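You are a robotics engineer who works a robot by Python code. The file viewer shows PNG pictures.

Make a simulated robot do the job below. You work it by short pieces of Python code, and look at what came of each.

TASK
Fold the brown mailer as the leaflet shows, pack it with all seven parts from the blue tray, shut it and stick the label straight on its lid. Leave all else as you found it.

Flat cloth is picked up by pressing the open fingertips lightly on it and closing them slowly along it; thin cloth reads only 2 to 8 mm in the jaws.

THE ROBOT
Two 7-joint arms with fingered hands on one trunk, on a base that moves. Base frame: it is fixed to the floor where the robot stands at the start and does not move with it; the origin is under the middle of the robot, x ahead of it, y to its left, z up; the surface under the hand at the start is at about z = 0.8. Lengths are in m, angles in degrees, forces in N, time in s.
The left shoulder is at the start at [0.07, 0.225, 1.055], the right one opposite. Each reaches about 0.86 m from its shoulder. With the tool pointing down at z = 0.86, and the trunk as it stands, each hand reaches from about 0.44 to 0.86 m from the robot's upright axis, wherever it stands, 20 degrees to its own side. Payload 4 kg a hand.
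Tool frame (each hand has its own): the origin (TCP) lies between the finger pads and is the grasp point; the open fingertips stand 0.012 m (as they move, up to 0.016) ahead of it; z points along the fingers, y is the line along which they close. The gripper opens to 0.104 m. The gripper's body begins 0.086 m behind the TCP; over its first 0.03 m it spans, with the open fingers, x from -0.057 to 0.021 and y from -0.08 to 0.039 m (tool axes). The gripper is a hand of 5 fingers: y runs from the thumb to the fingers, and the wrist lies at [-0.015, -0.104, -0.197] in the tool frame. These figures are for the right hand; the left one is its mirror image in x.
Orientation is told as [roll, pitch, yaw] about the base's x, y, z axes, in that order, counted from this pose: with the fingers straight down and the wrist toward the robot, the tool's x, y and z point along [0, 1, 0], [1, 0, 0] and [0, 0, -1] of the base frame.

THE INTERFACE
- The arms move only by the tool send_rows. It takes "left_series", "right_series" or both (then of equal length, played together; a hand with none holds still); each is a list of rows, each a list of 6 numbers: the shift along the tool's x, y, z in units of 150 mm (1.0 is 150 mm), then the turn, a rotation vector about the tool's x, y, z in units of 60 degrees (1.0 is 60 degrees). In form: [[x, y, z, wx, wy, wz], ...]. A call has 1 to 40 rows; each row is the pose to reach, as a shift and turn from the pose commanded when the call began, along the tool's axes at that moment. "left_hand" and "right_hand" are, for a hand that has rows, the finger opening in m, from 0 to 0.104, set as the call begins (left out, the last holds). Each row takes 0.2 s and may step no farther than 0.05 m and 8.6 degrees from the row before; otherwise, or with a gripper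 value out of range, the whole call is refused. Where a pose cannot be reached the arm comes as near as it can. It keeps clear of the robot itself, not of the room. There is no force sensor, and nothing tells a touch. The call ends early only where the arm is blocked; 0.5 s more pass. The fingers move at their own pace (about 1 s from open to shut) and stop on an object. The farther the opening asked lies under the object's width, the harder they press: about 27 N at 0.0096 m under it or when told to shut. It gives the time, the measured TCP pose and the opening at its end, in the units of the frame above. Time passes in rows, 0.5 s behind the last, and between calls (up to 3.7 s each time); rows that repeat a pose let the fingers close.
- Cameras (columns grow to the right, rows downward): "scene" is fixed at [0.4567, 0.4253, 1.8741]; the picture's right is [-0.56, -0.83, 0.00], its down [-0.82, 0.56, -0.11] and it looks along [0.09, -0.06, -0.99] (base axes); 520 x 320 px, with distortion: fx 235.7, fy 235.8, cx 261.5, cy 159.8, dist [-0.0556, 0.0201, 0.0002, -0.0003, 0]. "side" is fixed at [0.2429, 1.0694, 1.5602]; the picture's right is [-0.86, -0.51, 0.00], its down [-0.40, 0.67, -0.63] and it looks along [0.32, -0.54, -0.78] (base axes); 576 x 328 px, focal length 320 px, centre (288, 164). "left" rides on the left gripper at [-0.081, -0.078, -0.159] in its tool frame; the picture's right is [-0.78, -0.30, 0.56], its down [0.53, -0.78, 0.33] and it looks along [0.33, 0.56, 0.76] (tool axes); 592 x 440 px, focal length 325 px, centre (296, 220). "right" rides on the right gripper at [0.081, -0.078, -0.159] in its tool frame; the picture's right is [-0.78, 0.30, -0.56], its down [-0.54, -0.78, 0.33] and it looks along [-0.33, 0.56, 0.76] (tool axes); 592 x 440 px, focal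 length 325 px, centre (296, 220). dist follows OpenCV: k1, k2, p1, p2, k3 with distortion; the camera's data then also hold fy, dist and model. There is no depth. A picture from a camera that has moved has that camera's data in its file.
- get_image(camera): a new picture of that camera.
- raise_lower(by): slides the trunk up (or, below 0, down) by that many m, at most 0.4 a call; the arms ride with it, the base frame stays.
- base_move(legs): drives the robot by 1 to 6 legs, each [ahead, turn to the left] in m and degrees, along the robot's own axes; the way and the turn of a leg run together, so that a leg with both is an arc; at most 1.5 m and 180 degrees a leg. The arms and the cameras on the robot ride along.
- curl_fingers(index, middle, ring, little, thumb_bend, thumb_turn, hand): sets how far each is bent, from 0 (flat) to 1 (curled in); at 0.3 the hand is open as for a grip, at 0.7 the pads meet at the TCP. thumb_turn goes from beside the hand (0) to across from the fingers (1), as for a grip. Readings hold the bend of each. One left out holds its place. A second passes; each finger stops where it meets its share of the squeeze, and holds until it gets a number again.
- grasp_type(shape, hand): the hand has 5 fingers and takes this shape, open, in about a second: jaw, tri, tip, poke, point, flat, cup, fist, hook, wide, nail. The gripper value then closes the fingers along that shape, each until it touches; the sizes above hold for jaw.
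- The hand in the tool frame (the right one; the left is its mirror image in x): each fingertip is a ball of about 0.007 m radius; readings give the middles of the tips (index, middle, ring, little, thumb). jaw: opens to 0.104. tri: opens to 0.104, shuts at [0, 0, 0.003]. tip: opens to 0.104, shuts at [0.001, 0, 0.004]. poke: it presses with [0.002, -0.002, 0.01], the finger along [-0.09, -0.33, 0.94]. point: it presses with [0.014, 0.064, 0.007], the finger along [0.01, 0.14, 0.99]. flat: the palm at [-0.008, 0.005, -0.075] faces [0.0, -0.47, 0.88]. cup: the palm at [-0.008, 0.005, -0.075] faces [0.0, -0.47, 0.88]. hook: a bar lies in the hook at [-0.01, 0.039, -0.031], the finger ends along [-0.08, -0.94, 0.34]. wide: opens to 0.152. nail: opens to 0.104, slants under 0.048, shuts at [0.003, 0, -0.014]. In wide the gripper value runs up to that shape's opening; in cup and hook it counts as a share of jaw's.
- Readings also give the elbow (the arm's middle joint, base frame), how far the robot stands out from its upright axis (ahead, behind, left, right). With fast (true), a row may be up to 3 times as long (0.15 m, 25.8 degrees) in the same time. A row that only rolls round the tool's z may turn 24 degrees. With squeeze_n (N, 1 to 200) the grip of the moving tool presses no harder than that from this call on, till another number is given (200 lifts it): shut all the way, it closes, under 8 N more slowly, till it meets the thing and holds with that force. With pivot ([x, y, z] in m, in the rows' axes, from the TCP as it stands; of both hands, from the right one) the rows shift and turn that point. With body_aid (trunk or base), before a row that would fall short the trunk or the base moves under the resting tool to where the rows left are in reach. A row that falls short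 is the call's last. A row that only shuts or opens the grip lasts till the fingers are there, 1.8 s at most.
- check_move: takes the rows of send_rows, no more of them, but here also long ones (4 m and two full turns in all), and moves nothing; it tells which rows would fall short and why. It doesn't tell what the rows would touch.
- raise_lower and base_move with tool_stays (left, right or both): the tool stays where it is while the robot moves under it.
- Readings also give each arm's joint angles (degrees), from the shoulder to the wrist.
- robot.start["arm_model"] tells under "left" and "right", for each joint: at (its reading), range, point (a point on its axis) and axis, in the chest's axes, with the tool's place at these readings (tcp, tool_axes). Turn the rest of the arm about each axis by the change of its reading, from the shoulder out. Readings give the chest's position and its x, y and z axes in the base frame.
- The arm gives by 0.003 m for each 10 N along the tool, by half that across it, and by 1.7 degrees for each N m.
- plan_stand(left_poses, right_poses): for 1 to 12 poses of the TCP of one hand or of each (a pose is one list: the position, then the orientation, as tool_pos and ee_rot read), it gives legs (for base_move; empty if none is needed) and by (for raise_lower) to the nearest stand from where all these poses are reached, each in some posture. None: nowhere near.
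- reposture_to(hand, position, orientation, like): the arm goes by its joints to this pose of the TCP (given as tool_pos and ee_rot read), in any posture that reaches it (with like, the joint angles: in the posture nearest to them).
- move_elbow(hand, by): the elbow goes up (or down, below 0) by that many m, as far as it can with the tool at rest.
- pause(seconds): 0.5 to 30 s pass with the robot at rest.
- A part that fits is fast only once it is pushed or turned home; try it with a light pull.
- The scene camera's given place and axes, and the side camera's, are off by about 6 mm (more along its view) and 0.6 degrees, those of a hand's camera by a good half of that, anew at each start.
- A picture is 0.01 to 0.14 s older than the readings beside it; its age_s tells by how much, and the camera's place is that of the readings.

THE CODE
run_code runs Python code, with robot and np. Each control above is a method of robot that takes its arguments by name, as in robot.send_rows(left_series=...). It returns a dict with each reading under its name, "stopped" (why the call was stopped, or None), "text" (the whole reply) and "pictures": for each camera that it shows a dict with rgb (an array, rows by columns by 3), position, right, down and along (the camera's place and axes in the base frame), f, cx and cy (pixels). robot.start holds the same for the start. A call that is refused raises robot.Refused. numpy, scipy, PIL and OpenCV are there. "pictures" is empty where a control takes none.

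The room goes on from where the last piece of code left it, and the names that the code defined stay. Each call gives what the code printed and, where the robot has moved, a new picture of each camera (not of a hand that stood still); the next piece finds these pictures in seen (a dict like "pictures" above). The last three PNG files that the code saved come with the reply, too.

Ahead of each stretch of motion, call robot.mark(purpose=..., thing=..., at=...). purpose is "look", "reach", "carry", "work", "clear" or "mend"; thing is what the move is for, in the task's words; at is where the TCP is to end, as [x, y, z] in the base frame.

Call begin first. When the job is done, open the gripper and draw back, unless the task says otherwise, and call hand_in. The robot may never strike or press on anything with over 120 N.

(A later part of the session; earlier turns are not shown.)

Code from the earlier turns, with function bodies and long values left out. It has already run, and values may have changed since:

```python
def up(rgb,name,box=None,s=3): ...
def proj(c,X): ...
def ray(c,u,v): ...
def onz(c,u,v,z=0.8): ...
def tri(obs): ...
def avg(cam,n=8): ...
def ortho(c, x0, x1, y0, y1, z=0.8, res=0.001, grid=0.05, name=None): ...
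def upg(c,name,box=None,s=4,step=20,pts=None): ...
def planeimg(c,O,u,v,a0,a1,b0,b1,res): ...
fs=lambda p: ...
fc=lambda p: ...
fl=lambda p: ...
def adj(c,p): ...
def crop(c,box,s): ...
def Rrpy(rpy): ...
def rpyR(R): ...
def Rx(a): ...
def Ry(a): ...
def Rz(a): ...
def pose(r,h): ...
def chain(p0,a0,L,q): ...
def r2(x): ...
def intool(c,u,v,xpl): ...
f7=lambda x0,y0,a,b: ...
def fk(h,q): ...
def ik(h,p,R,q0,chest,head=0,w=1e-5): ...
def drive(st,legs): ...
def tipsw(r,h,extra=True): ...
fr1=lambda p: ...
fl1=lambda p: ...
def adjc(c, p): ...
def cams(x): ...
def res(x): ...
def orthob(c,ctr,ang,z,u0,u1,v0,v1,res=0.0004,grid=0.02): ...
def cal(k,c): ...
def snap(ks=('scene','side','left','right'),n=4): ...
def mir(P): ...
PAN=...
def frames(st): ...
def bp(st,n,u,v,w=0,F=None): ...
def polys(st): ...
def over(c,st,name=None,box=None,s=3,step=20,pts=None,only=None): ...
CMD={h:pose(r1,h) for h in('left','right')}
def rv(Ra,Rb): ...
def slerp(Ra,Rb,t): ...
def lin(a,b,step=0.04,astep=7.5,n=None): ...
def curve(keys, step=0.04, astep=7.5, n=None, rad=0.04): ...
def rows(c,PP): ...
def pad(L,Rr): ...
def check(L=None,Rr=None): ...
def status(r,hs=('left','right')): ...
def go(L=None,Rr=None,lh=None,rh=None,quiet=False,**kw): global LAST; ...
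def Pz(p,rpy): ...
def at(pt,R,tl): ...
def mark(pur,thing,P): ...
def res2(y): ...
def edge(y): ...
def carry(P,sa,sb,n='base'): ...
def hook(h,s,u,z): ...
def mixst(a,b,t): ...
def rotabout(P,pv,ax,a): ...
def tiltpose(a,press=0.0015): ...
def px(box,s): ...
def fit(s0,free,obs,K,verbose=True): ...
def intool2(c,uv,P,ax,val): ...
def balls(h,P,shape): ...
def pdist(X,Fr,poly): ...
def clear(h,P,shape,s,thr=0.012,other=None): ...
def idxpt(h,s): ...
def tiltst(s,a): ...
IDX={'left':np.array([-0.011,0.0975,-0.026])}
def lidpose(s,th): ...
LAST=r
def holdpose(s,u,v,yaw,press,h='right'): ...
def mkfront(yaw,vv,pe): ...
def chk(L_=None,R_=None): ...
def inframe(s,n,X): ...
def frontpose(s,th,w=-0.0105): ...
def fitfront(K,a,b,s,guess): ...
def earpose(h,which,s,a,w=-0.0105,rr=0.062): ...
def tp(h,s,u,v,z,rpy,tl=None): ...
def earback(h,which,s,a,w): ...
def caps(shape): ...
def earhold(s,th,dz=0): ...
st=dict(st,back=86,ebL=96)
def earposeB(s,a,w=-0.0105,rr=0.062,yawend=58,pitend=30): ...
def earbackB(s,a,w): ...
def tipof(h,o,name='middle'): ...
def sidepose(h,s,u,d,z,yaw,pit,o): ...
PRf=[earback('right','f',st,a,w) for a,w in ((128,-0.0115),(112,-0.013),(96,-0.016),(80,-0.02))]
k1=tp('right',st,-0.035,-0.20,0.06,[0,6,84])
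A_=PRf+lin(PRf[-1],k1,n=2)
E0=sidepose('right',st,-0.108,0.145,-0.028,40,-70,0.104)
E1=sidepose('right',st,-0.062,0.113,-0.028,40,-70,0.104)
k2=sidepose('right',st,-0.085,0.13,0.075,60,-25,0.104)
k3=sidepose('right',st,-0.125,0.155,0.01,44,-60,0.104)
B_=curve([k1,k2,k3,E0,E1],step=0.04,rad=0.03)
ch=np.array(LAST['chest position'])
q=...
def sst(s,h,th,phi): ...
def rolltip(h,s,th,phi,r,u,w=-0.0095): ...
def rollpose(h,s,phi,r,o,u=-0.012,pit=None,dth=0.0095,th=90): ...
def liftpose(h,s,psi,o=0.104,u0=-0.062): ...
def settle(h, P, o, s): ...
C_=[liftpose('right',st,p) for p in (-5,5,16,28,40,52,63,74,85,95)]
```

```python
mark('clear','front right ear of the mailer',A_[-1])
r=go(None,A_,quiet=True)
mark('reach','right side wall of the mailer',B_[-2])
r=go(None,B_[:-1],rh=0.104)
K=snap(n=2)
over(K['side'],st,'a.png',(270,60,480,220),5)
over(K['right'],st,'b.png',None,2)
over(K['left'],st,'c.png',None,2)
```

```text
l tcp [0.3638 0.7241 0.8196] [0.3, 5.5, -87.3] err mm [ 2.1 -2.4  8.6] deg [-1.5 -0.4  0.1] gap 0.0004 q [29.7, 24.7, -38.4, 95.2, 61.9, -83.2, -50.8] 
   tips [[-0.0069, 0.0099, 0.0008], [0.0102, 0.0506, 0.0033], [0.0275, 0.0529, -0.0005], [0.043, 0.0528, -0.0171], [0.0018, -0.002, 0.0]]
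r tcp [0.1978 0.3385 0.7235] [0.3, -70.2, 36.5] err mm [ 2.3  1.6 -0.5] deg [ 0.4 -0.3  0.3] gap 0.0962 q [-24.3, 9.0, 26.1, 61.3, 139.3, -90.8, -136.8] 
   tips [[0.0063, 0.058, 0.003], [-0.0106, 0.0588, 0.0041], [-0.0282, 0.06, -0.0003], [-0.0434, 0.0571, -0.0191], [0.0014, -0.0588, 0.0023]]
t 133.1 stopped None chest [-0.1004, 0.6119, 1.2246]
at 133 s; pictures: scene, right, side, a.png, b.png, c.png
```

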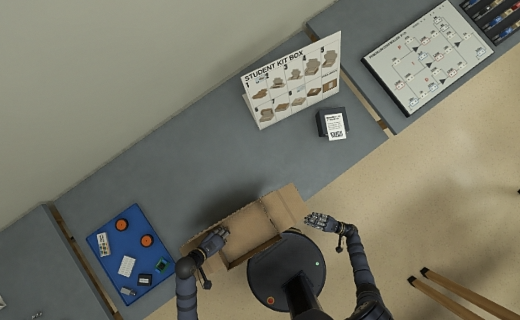

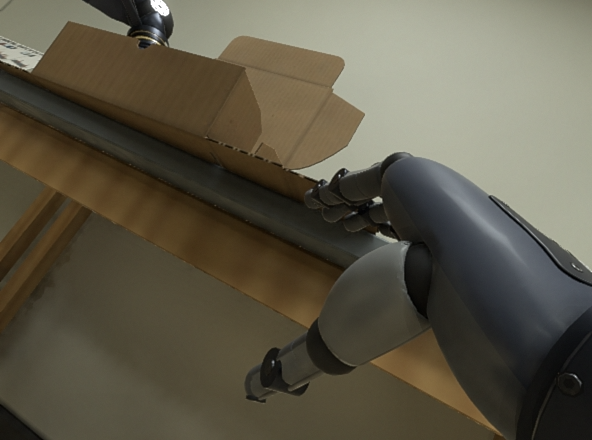

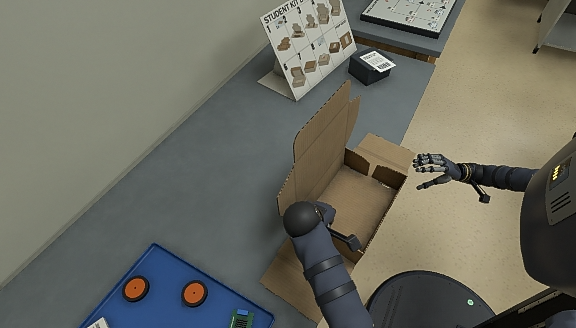

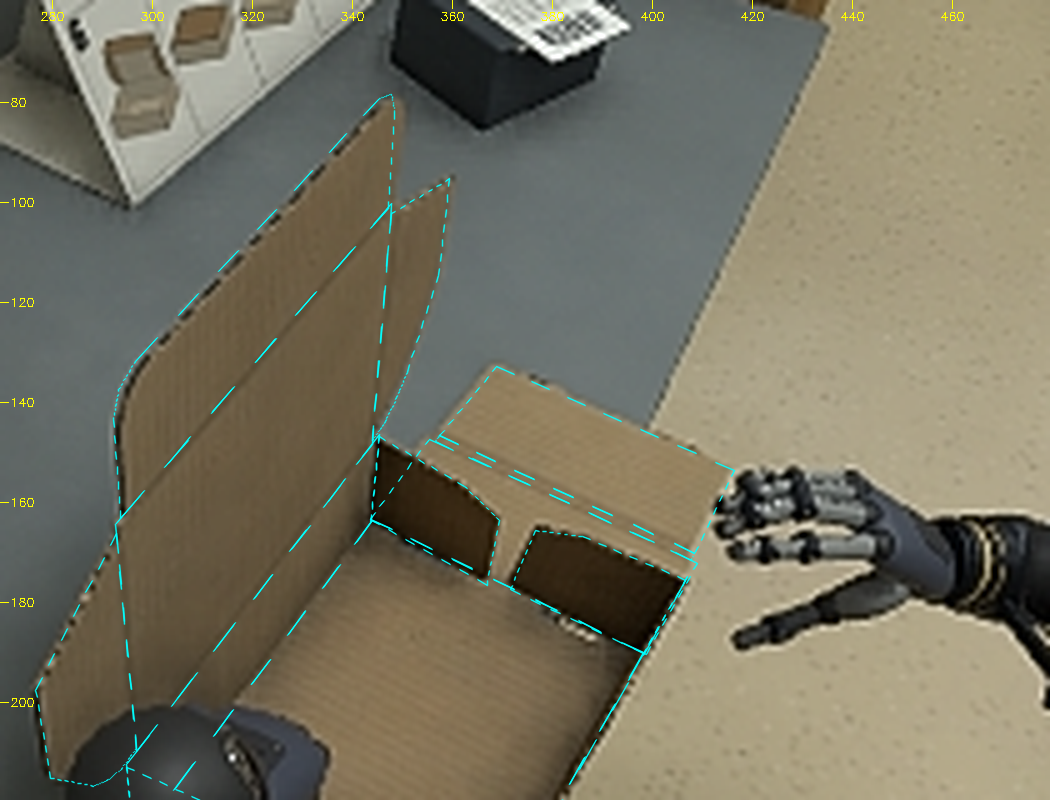

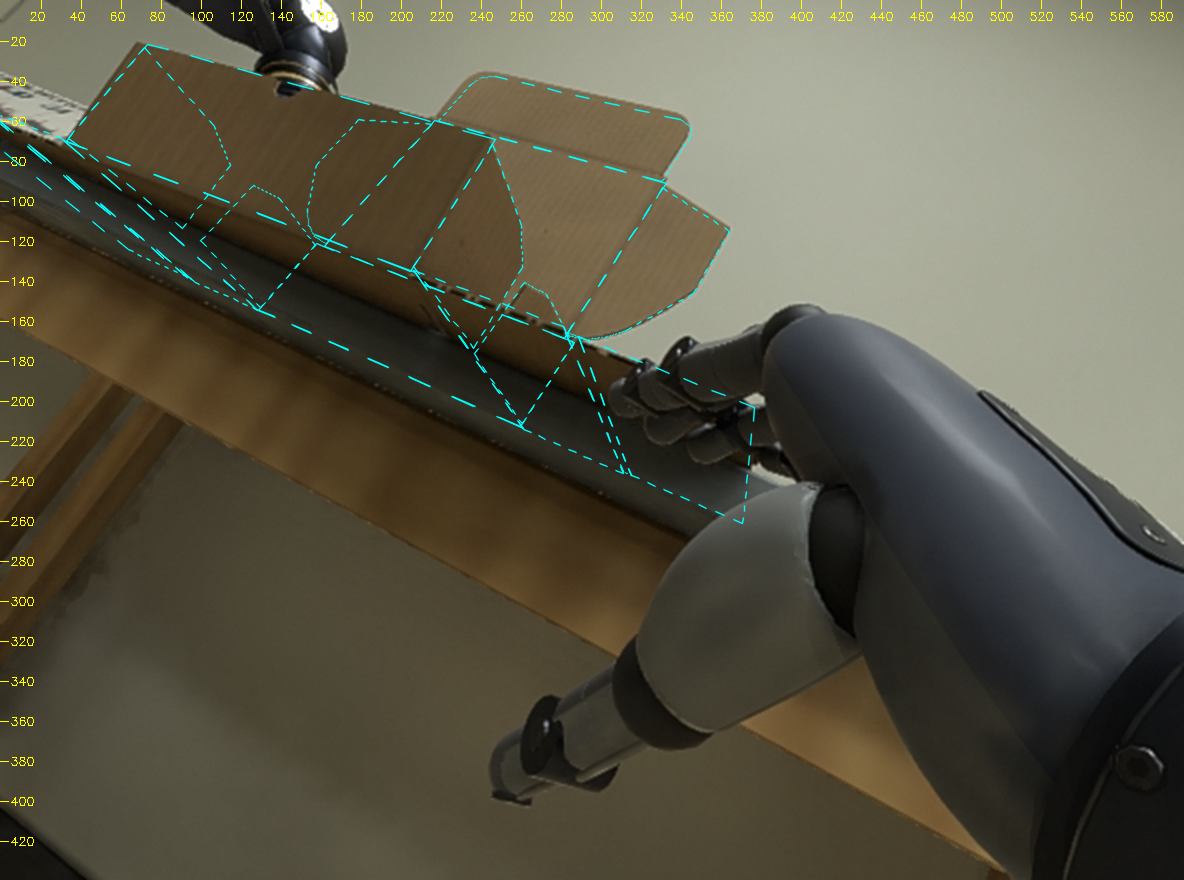

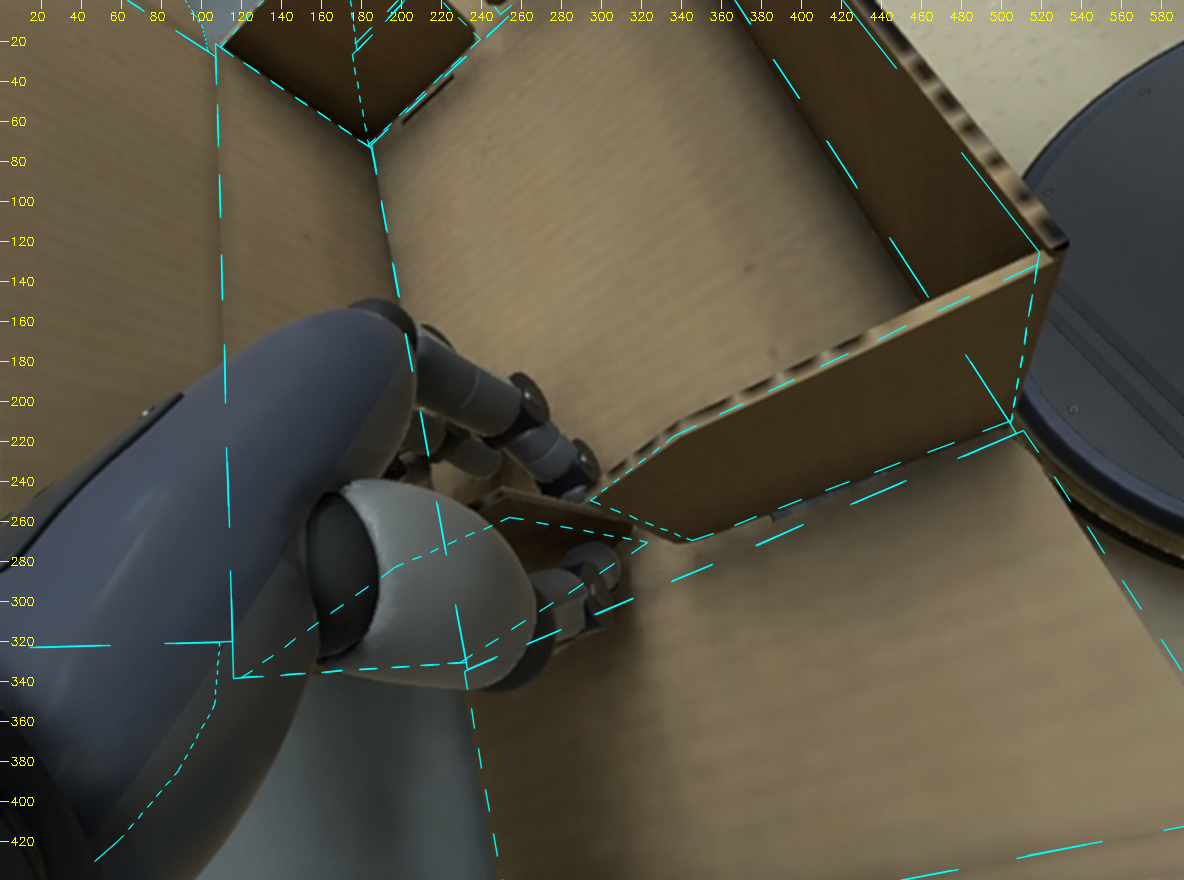

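```python
E1b=sidepose('right',st,-0.066,0.115,-0.027,40,-70,0.104)
P_=[E1b]+C_
if chk(None,P_):
    mark('work','right side wall of the mailer',P_[-1])
    r=go(None,P_)
    K=snap(n=2)
    s3=sst(st,'right',88,30)
    over(K['side'],s3,'a.png',(270,60,480,220),5)
    over(K['right'],s3,'b.png',None,2)
    over(K['left'],s3,'c.png',None,2)
```

```text
11 every row is in reach
l tcp [0.3638 0.7239 0.8196] [0.4, 5.5, -87.3] err mm [ 2.1 -2.6  8.6] deg [-1.5 -0.5  0.1] gap 0.0004 q [29.7, 24.7, -38.4, 95.2, 61.9, -83.2, -50.8] 
   tips [[-0.0069, 0.0099, 0.0008], [0.0102, 0.0506, 0.0033], [0.0275, 0.0529, -0.0005], [0.043, 0.0528, -0.0171], [0.0018, -0.002, 0.0]]
r tcp [0.2905 0.4362 0.8953] [-0.8, -42.1, 87.2] err mm [-0.5 -1.7 -0.5] deg [ 0.7 -0.6  0.3] gap 0.0955 q [-6.0, 39.7, -0.2, 102.0, 117.4, -76.7, -84.5] 
   tips [[0.0054, 0.0589, 0.0029], [-0.0089, 0.0572, 0.0042], [-0.0282, 0.06, -0.0003], [-0.0434, 0.0571, -0.0191], [0.0, -0.059, 0.0026]]
t 137.9 stopped None chest [-0.1005, 0.6117, 1.2247]
at 138 s; pictures: scene, right, side, a.png, b.png, c.png
```

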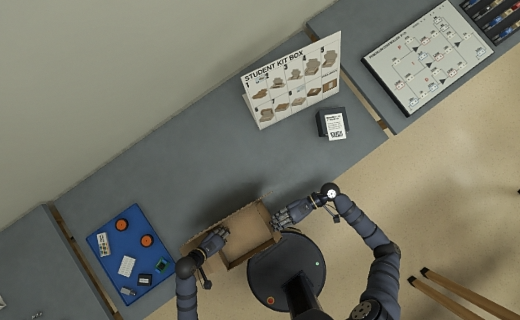

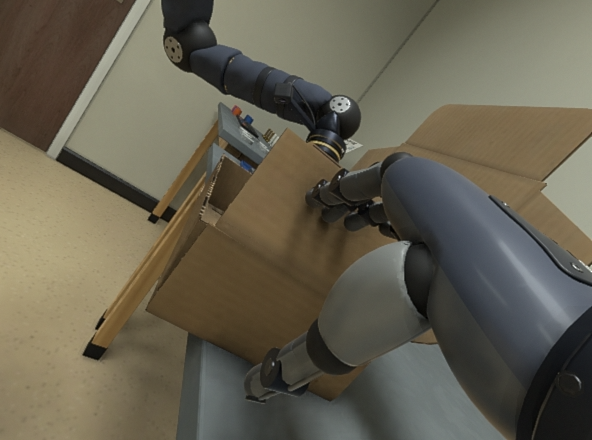

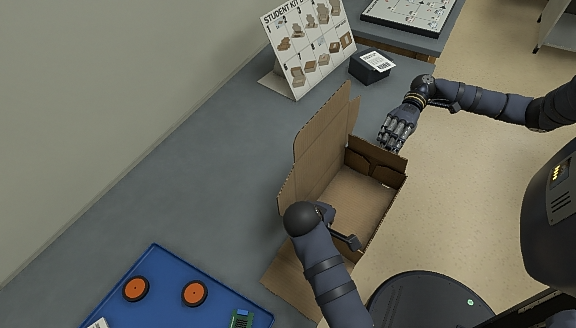

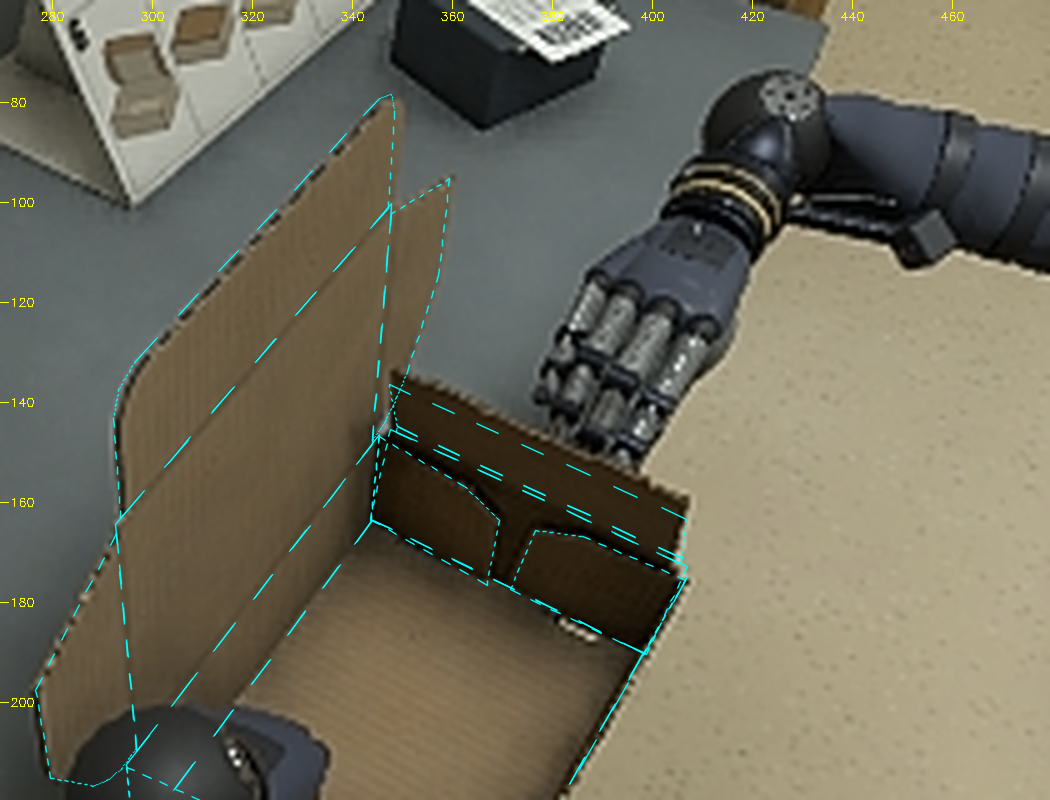

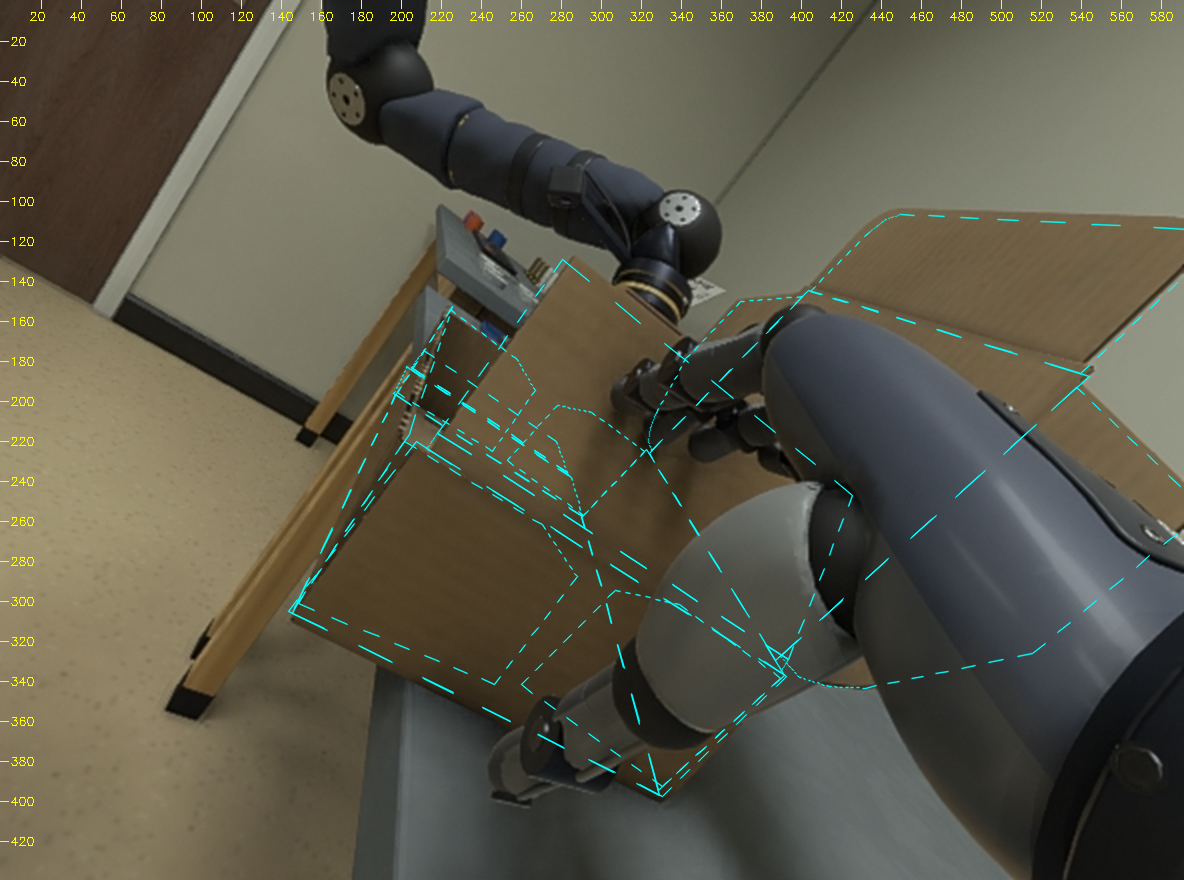

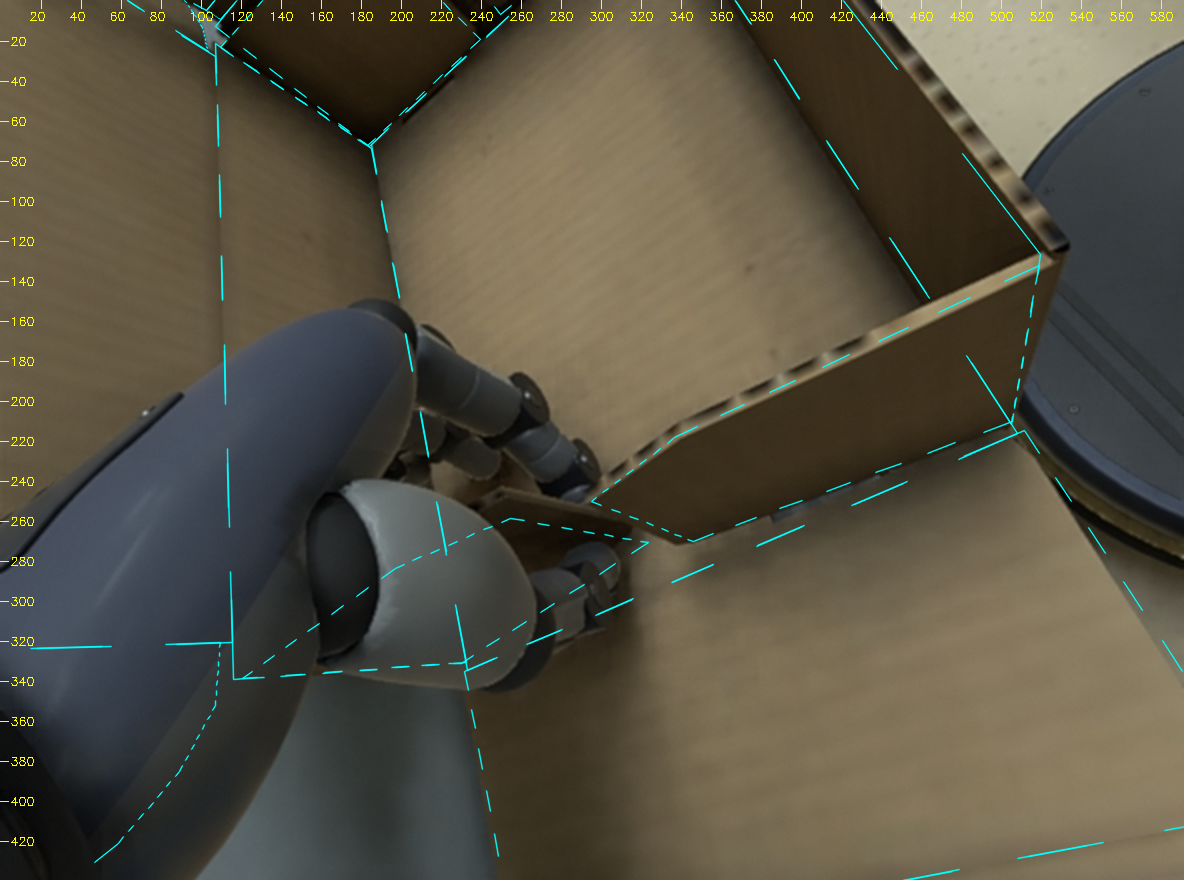

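```python
def rp(h,s,phi,r_,o,pmin=-40,**kw):
    P=rollpose(h,s,phi,r_,o,**kw)
    if rpyR(P[1])[1]<pmin: P=rollpose(h,s,phi,r_,o,pit=pmin,**kw)
    return P
o=0.055
D_=[rp('right',st,phi,r_,o,pm) for phi,r_,pm in [(28,0.048,-40),(40,0.048,-39),(53,0.047,-38),(66,0.047,-36),(79,0.047,-34),(91,0.047,-40),(102,0.048,-40),(112,0.050,-40)]]
for P,phi in zip(D_,[28,40,53,66,79,91,102,112]):
    print(phi,inframe(st,'base',P[0]+P[1]@tipof('right',o)).round(3),'thumb',inframe(st,'base',P[0]+P[1]@tipof('right',o,'thumb')).round(3),rpyR(P[1]).round(0),clear('right',P,o,sst(st,'right',90,phi),0.005))
print((D_[0][0]-CMD['right'][0]).round(3))
if chk(None,D_):
    mark('work','right side wall of the mailer',D_[-1])
    r=go(None,D_,rh=o)
    K=snap(n=2)
    s3=sst(st,'right',90,108)
    over(K['side'],s3,'a.png',(270,60,480,220),5)
    over(K['right'],s3,'b.png',None,2)
    over(K['left'],s3,'c.png',None,2)
```

```text
28 [-0.012 -0.117  0.131] thumb [-0.023 -0.172  0.087] [  0. -40.  86.] index-innR- 1, middle-innR- 1, ring-innR- 4
40 [-0.012 -0.107  0.127] thumb [-0.023 -0.162  0.084] [  0. -39.  86.] index-innR- 1, middle-innR- 1, ring-innR- 4
53 [-0.012 -0.098  0.12 ] thumb [-0.023 -0.154  0.078] [  0. -38.  86.] index-innR- 1, middle-innR- 0, ring-innR- 4
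66 [-0.012 -0.09   0.111] thumb [-0.023 -0.148  0.071] [  0. -36.  86.] index-innR- 1, middle-innR- 0, ring-innR- 5
79 [-0.012 -0.084  0.101] thumb [-0.023 -0.143  0.064] [  0. -34.  86.] thumb-outR- 1, index-innR- 1, middle-innR- 0, ring-innR- 5
91 [-0.012 -0.081  0.091] thumb [-0.023 -0.142  0.057] [  0. -31.  86.] thumb-outR- -0, index-innR- 1, middle-innR- 1, ring-innR- 4
102 [-0.012 -0.079  0.082] thumb [-0.023 -0.142  0.051] [  0. -27.  86.] thumb-outR- -0, index-innR- 1, middle-innR- 1, ring-innR- 4
112 [-0.012 -0.078  0.072] thumb [-0.023 -0.142  0.044] [  0. -24.  86.] thumb-outR- -1, index-innR- 1, middle-innR- 0, ring-innR- 4
[0.009 0.019 0.024]
8 every row is in reach
l tcp [0.3639 0.7241 0.8196] [0.4, 5.5, -87.3] err mm [ 2.2 -2.4  8.6] deg [-1.5 -0.5  0.1] gap 0.0004 q [29.7, 24.7, -38.5, 95.2, 61.9, -83.2, -50.8] 
   tips [[-0.0069, 0.0099, 0.0008], [0.0102, 0.0506, 0.0033], [0.0275, 0.0529, -0.0005], [0.043, 0.0528, -0.0171], [0.0018, -0.002, 0.0]]
r tcp [0.3023 0.4938 0.872 ] [-0.6, -24.6, 86.9] err mm [-0.3  0.5  2.1] deg [ 0.2 -0.6  0.3] gap 0.0556 q [3.7, 41.1, -15.9, 110.5, 95.2, -67.2, -66.0] 
   tips [[0.0063, 0.0348, 0.0033], [-0.011, 0.0352, 0.0039], [-0.0273, 0.0346, -0.0005], [-0.0425, 0.0375, -0.0122], [0.0001, -0.0367, 0.0029]]
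t 142.0 stopped None chest [-0.1005, 0.6119, 1.2246]
at 142 s; pictures: scene, right, side, a.png, b.png, c.png
```

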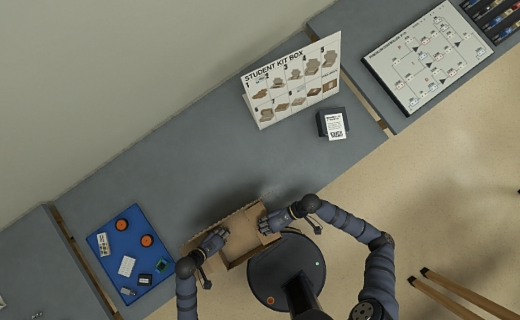

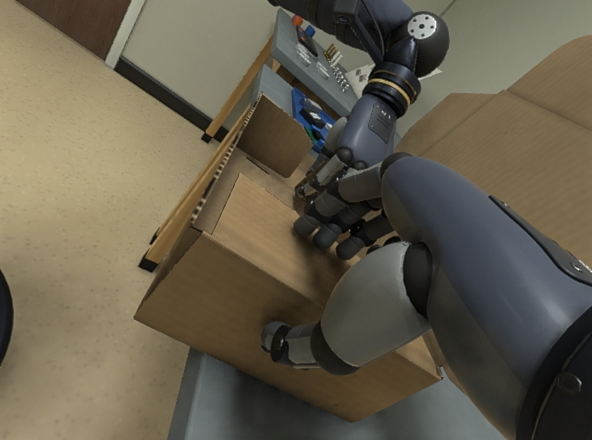

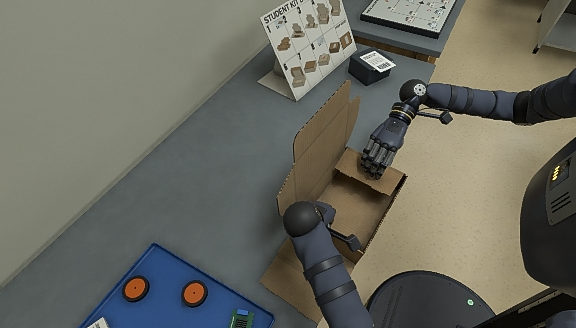

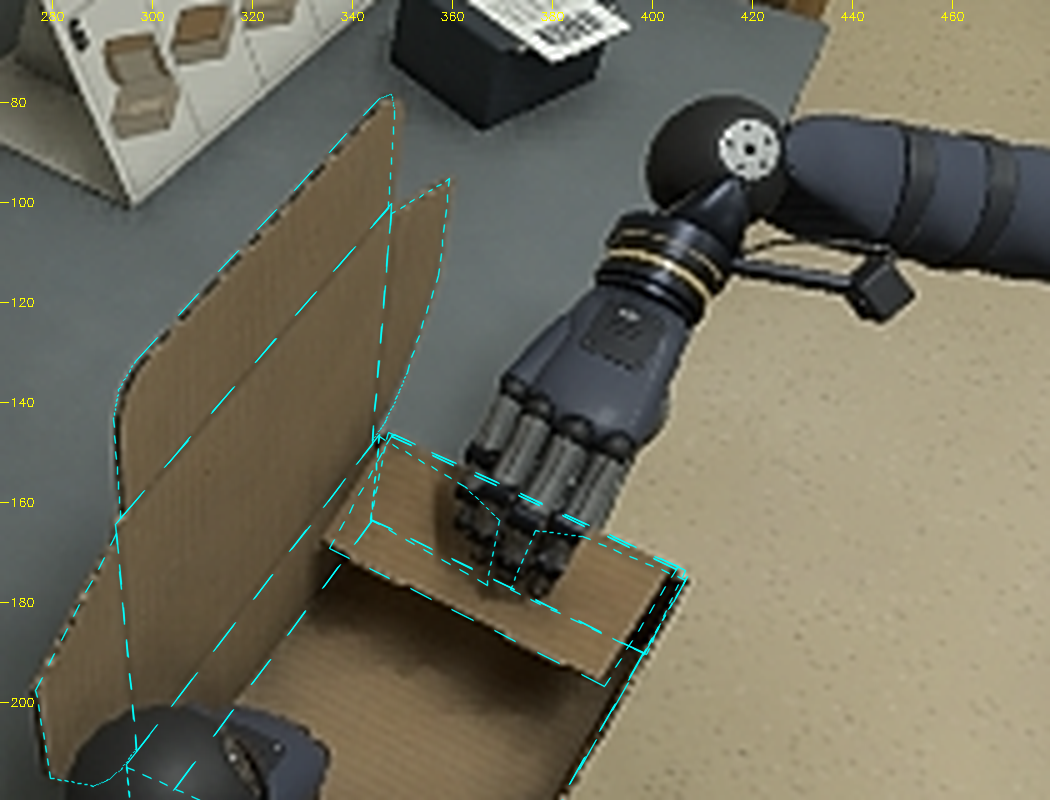

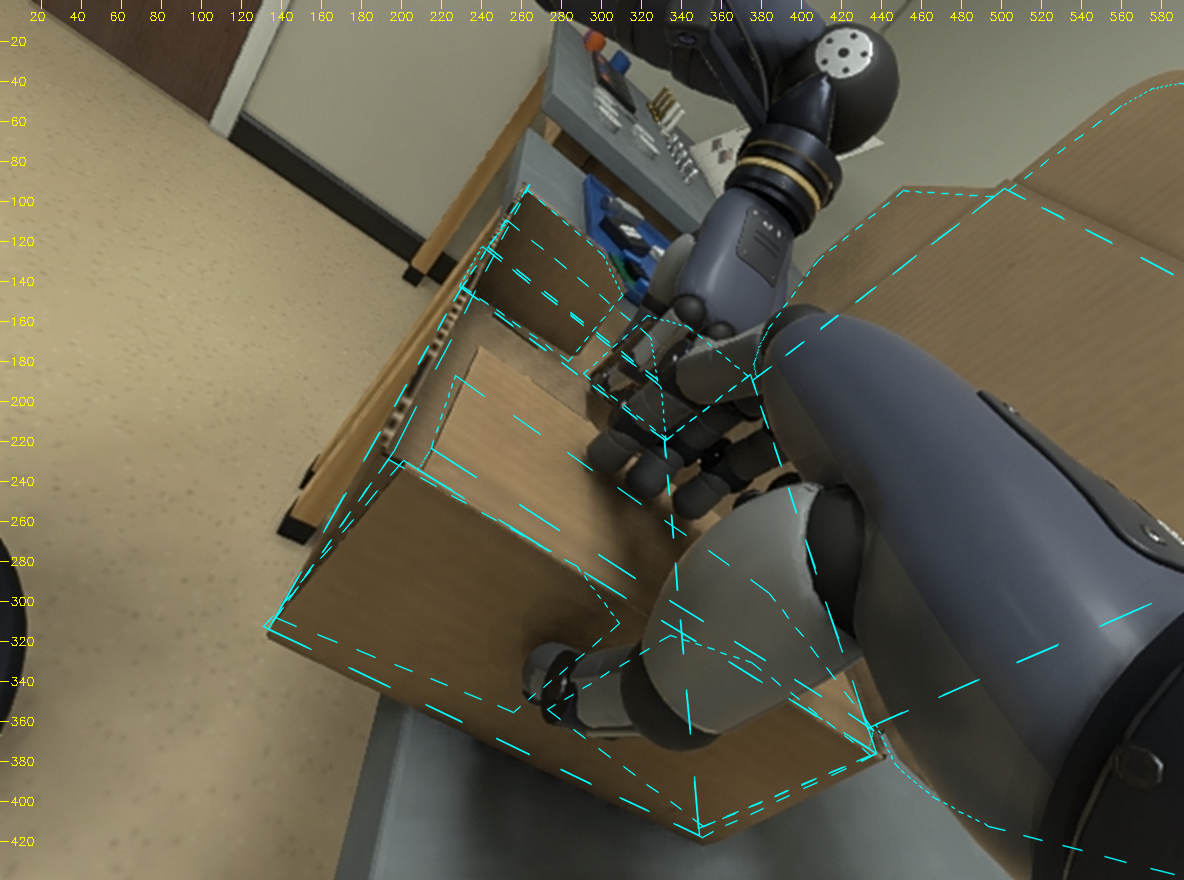

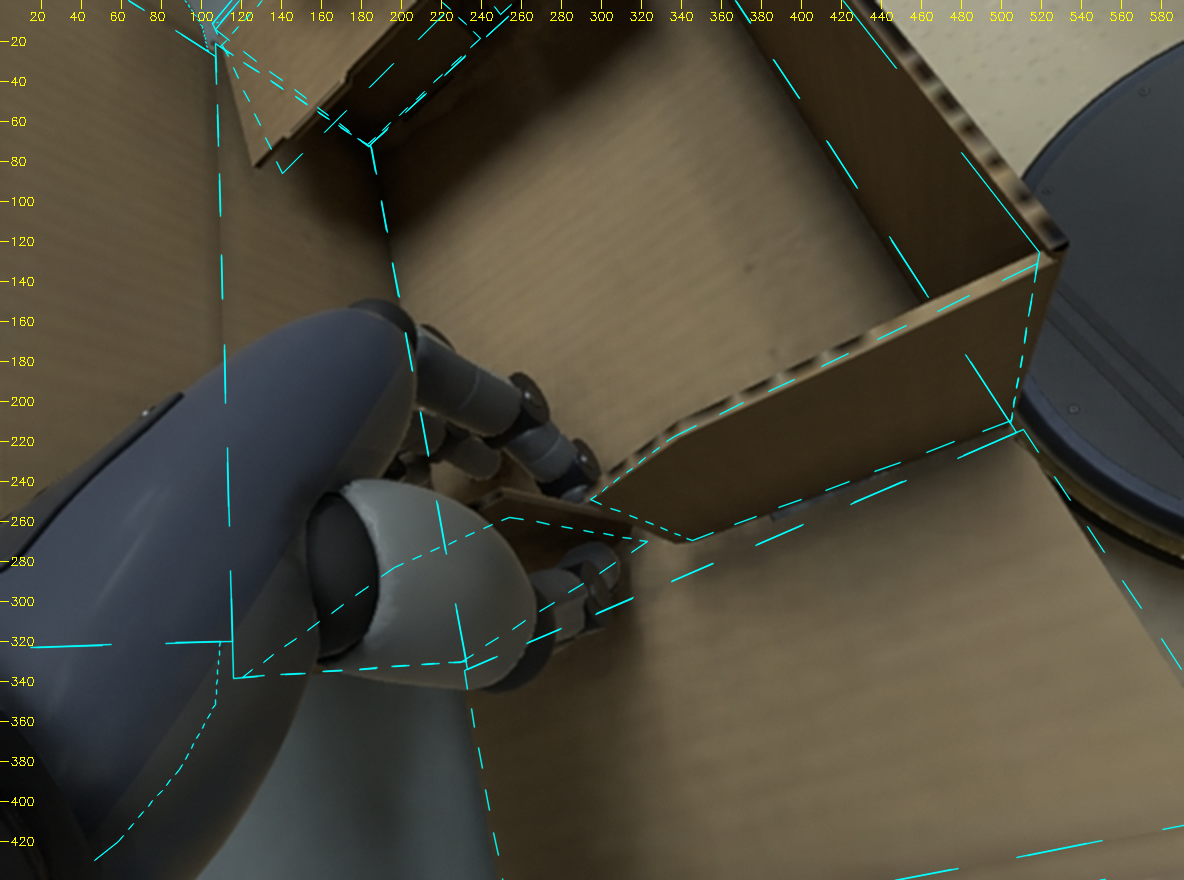

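```python
def tipof(h,o,name='middle'):
    p=np.array([-0.0108,o/2+0.0072,0.004]) if name=='middle' else np.array([0,-(o/2+0.008),0.0028])
    return p*np.array([1 if h=='right' else -1,1,1])
def show(h,P,o): print(o,'tip',inframe(st,'base',P[0]+P[1]@tipof(h,o)).round(4),'thumb',inframe(st,'base',P[0]+P[1]@tipof(h,o,'thumb')).round(4),rpyR(P[1]).round(0))
show('right',CMD['right'],0.055)
S1=[rp('right',st,phi,r_,0.047,w=None) if False else rp('right',st,phi,r_,0.047) for phi,r_ in [(114,0.047),(122,0.049),(129,0.053)]]
S2=[rollpose('right',st,phi,r_,0.034,pit=p_) for phi,r_,p_ in [(141,0.044,-9),(147,0.047,-5)]]
S3=[rollpose('right',st,phi,r_,0.02,pit=p_) for phi,r_,p_ in [(163,0.043,-2),(166,0.044,0)]]
for S,o in ((S1,0.047),(S2,0.034),(S3,0.02)):
    for P in S: show('right',P,o)
if chk(None,S1+S2+S3):
    r=go(None,S1,rh=0.047)
    r=go(None,S2,rh=0.034)
    K=snap(n=2)
    s3=sst(st,'right',90,145)
    over(K['side'],s3,'a.png',(270,60,480,220),5)
    over(K['right'],s3,'b.png',None,2)
    over(K['left'],s3,'c.png',None,2)
```

```text
0.055 tip [-0.0122 -0.0791  0.0756] thumb [-0.023  -0.1435  0.0478] [  0. -24.  86.]
0.047 tip [-0.012  -0.0807  0.0713] thumb [-0.0228 -0.142   0.0607] [  0. -11.  86.]
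0.047 tip [-0.012  -0.0807  0.0635] thumb [-0.0228 -0.142   0.0529] [  0. -11.  86.]
0.047 tip [-0.012  -0.0799  0.0551] thumb [-0.0228 -0.142   0.0514] [ 0. -5. 86.]
0.034 tip [-0.012  -0.0918  0.0523] thumb [-0.0228 -0.1406  0.0458] [-0. -9. 86.]
0.034 tip [-0.012  -0.0932  0.046 ] thumb [-0.0228 -0.1423  0.0429] [ 0. -5. 86.]
0.02 tip [-0.012  -0.1049  0.041 ] thumb [-0.0228 -0.1401  0.041 ] [-0. -2. 86.]
0.02 tip [-0.012  -0.1067  0.0388] thumb [-0.0228 -0.1419  0.04  ] [ 0.  0. 86.]
7 every row is in reach
Traceback (most recent call last):
  File "code71", line 13, in <module>
    r=go(None,S1,rh=0.047)
  File "code14", line 50, in go
    r=robot.send_rows(**kw);LAST=r
Refused: row 1 steps farther than a row can; nothing moved
at 142 s; pictures: scene, side
```

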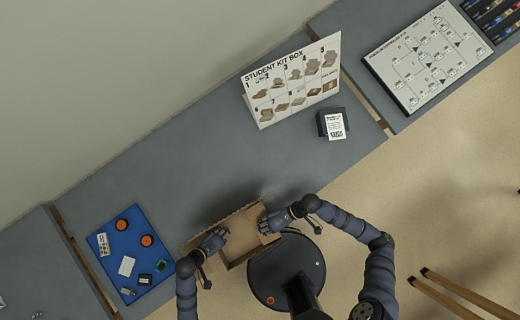

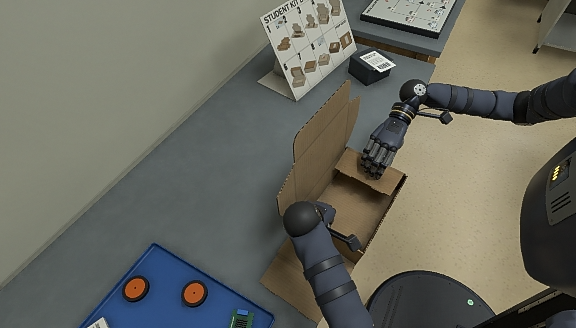

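```python
S1=[rollpose('right',st,phi,r_,0.047,pit=p_) for phi,r_,p_ in [(113,0.045,-19),(121,0.048,-14),(129,0.052,-10)]]
S2=[rollpose('right',st,phi,r_,0.034,pit=p_) for phi,r_,p_ in [(141,0.044,-7),(147,0.047,-4)]]
for S,o in ((S1,0.047),(S2,0.034)):
    for P in S: show('right',P,o)
r=go(None,S1,rh=0.047)
r=go(None,S2,rh=0.034)
K=snap(n=2)
s3=sst(st,'right',90,145)
over(K['side'],s3,'a.png',(270,60,480,220),5)
over(K['right'],s3,'b.png',None,2)
over(K['left'],s3,'c.png',None,2)
```

```text
0.047 tip [-0.012  -0.0824  0.073 ] thumb [-0.0228 -0.1416  0.0539] [  0. -19.  86.]
0.047 tip [-0.012  -0.0812  0.0649] thumb [-0.0228 -0.1418  0.051 ] [  0. -14.  86.]
0.047 tip [-0.012  -0.0807  0.0557] thumb [-0.0228 -0.1422  0.0461] [  0. -10.  86.]
0.034 tip [-0.012  -0.0918  0.0523] thumb [-0.0228 -0.1408  0.0475] [-0. -7. 86.]
0.034 tip [-0.012  -0.0932  0.046 ] thumb [-0.0228 -0.1424  0.0438] [ 0. -4. 86.]
l tcp [0.3638 0.7239 0.8196] [0.4, 5.5, -87.3] err mm [ 2.1 -2.6  8.6] deg [-1.5 -0.5  0.1] gap 0.0005 q [29.6, 24.7, -38.4, 95.1, 61.9, -83.2, -50.9] 
   tips [[-0.0069, 0.0099, 0.0008], [0.0102, 0.0506, 0.0033], [0.0275, 0.0529, -0.0005], [0.043, 0.0528, -0.0171], [0.0018, -0.002, 0.0]]
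r tcp [0.3021 0.4936 0.8632] [-0.7, -10.1, 86.9] err mm [-0.7 -0.4  3.9] deg [ 0.1 -0.7  0.4] gap 0.0442 q [11.2, 42.5, -24.5, 115.0, 79.7, -70.8, -51.1] 
   tips [[0.0058, 0.0277, 0.0041], [-0.011, 0.0298, 0.0039], [-0.0285, 0.0261, -0.0006], [-0.0413, 0.0281, -0.0121], [-0.0004, -0.029, 0.003]]
t 143.4 stopped None chest [-0.1008, 0.6118, 1.2246]
l tcp [0.3638 0.7242 0.8195] [0.4, 5.5, -87.3] err mm [ 2.1 -2.3  8.5] deg [-1.5 -0.5  0.1] gap 0.0005 q [29.6, 24.7, -38.4, 95.1, 61.9, -83.2, -50.9] 
   tips [[-0.0069, 0.0099, 0.0008], [0.0102, 0.0506, 0.0033], [0.0275, 0.0529, -0.0005], [0.043, 0.0528, -0.0171], [0.0018, -0.002, 0.0]]
r tcp [0.3013 0.4886 0.8566] [-0.8, -4.5, 86.8] err mm [-1.1  0.6  3.3] deg [ 0.5 -0.8  0.3] gap 0.0397 q [13.7, 42.5, -27.5, 115.9, 74.4, -73.4, -46.7] 
   tips [[0.0064, 0.0264, 0.0032], [-0.012, 0.0275, 0.0041], [-0.0279, 0.0226, 0.0], [-0.0422, 0.0243, -0.0113], [-0.0003, -0.0249, 0.0026]]
t 144.3 stopped None chest [-0.1006, 0.6121, 1.2246]
at 144 s; pictures: scene, right, side, a.png, b.png, c.png
```

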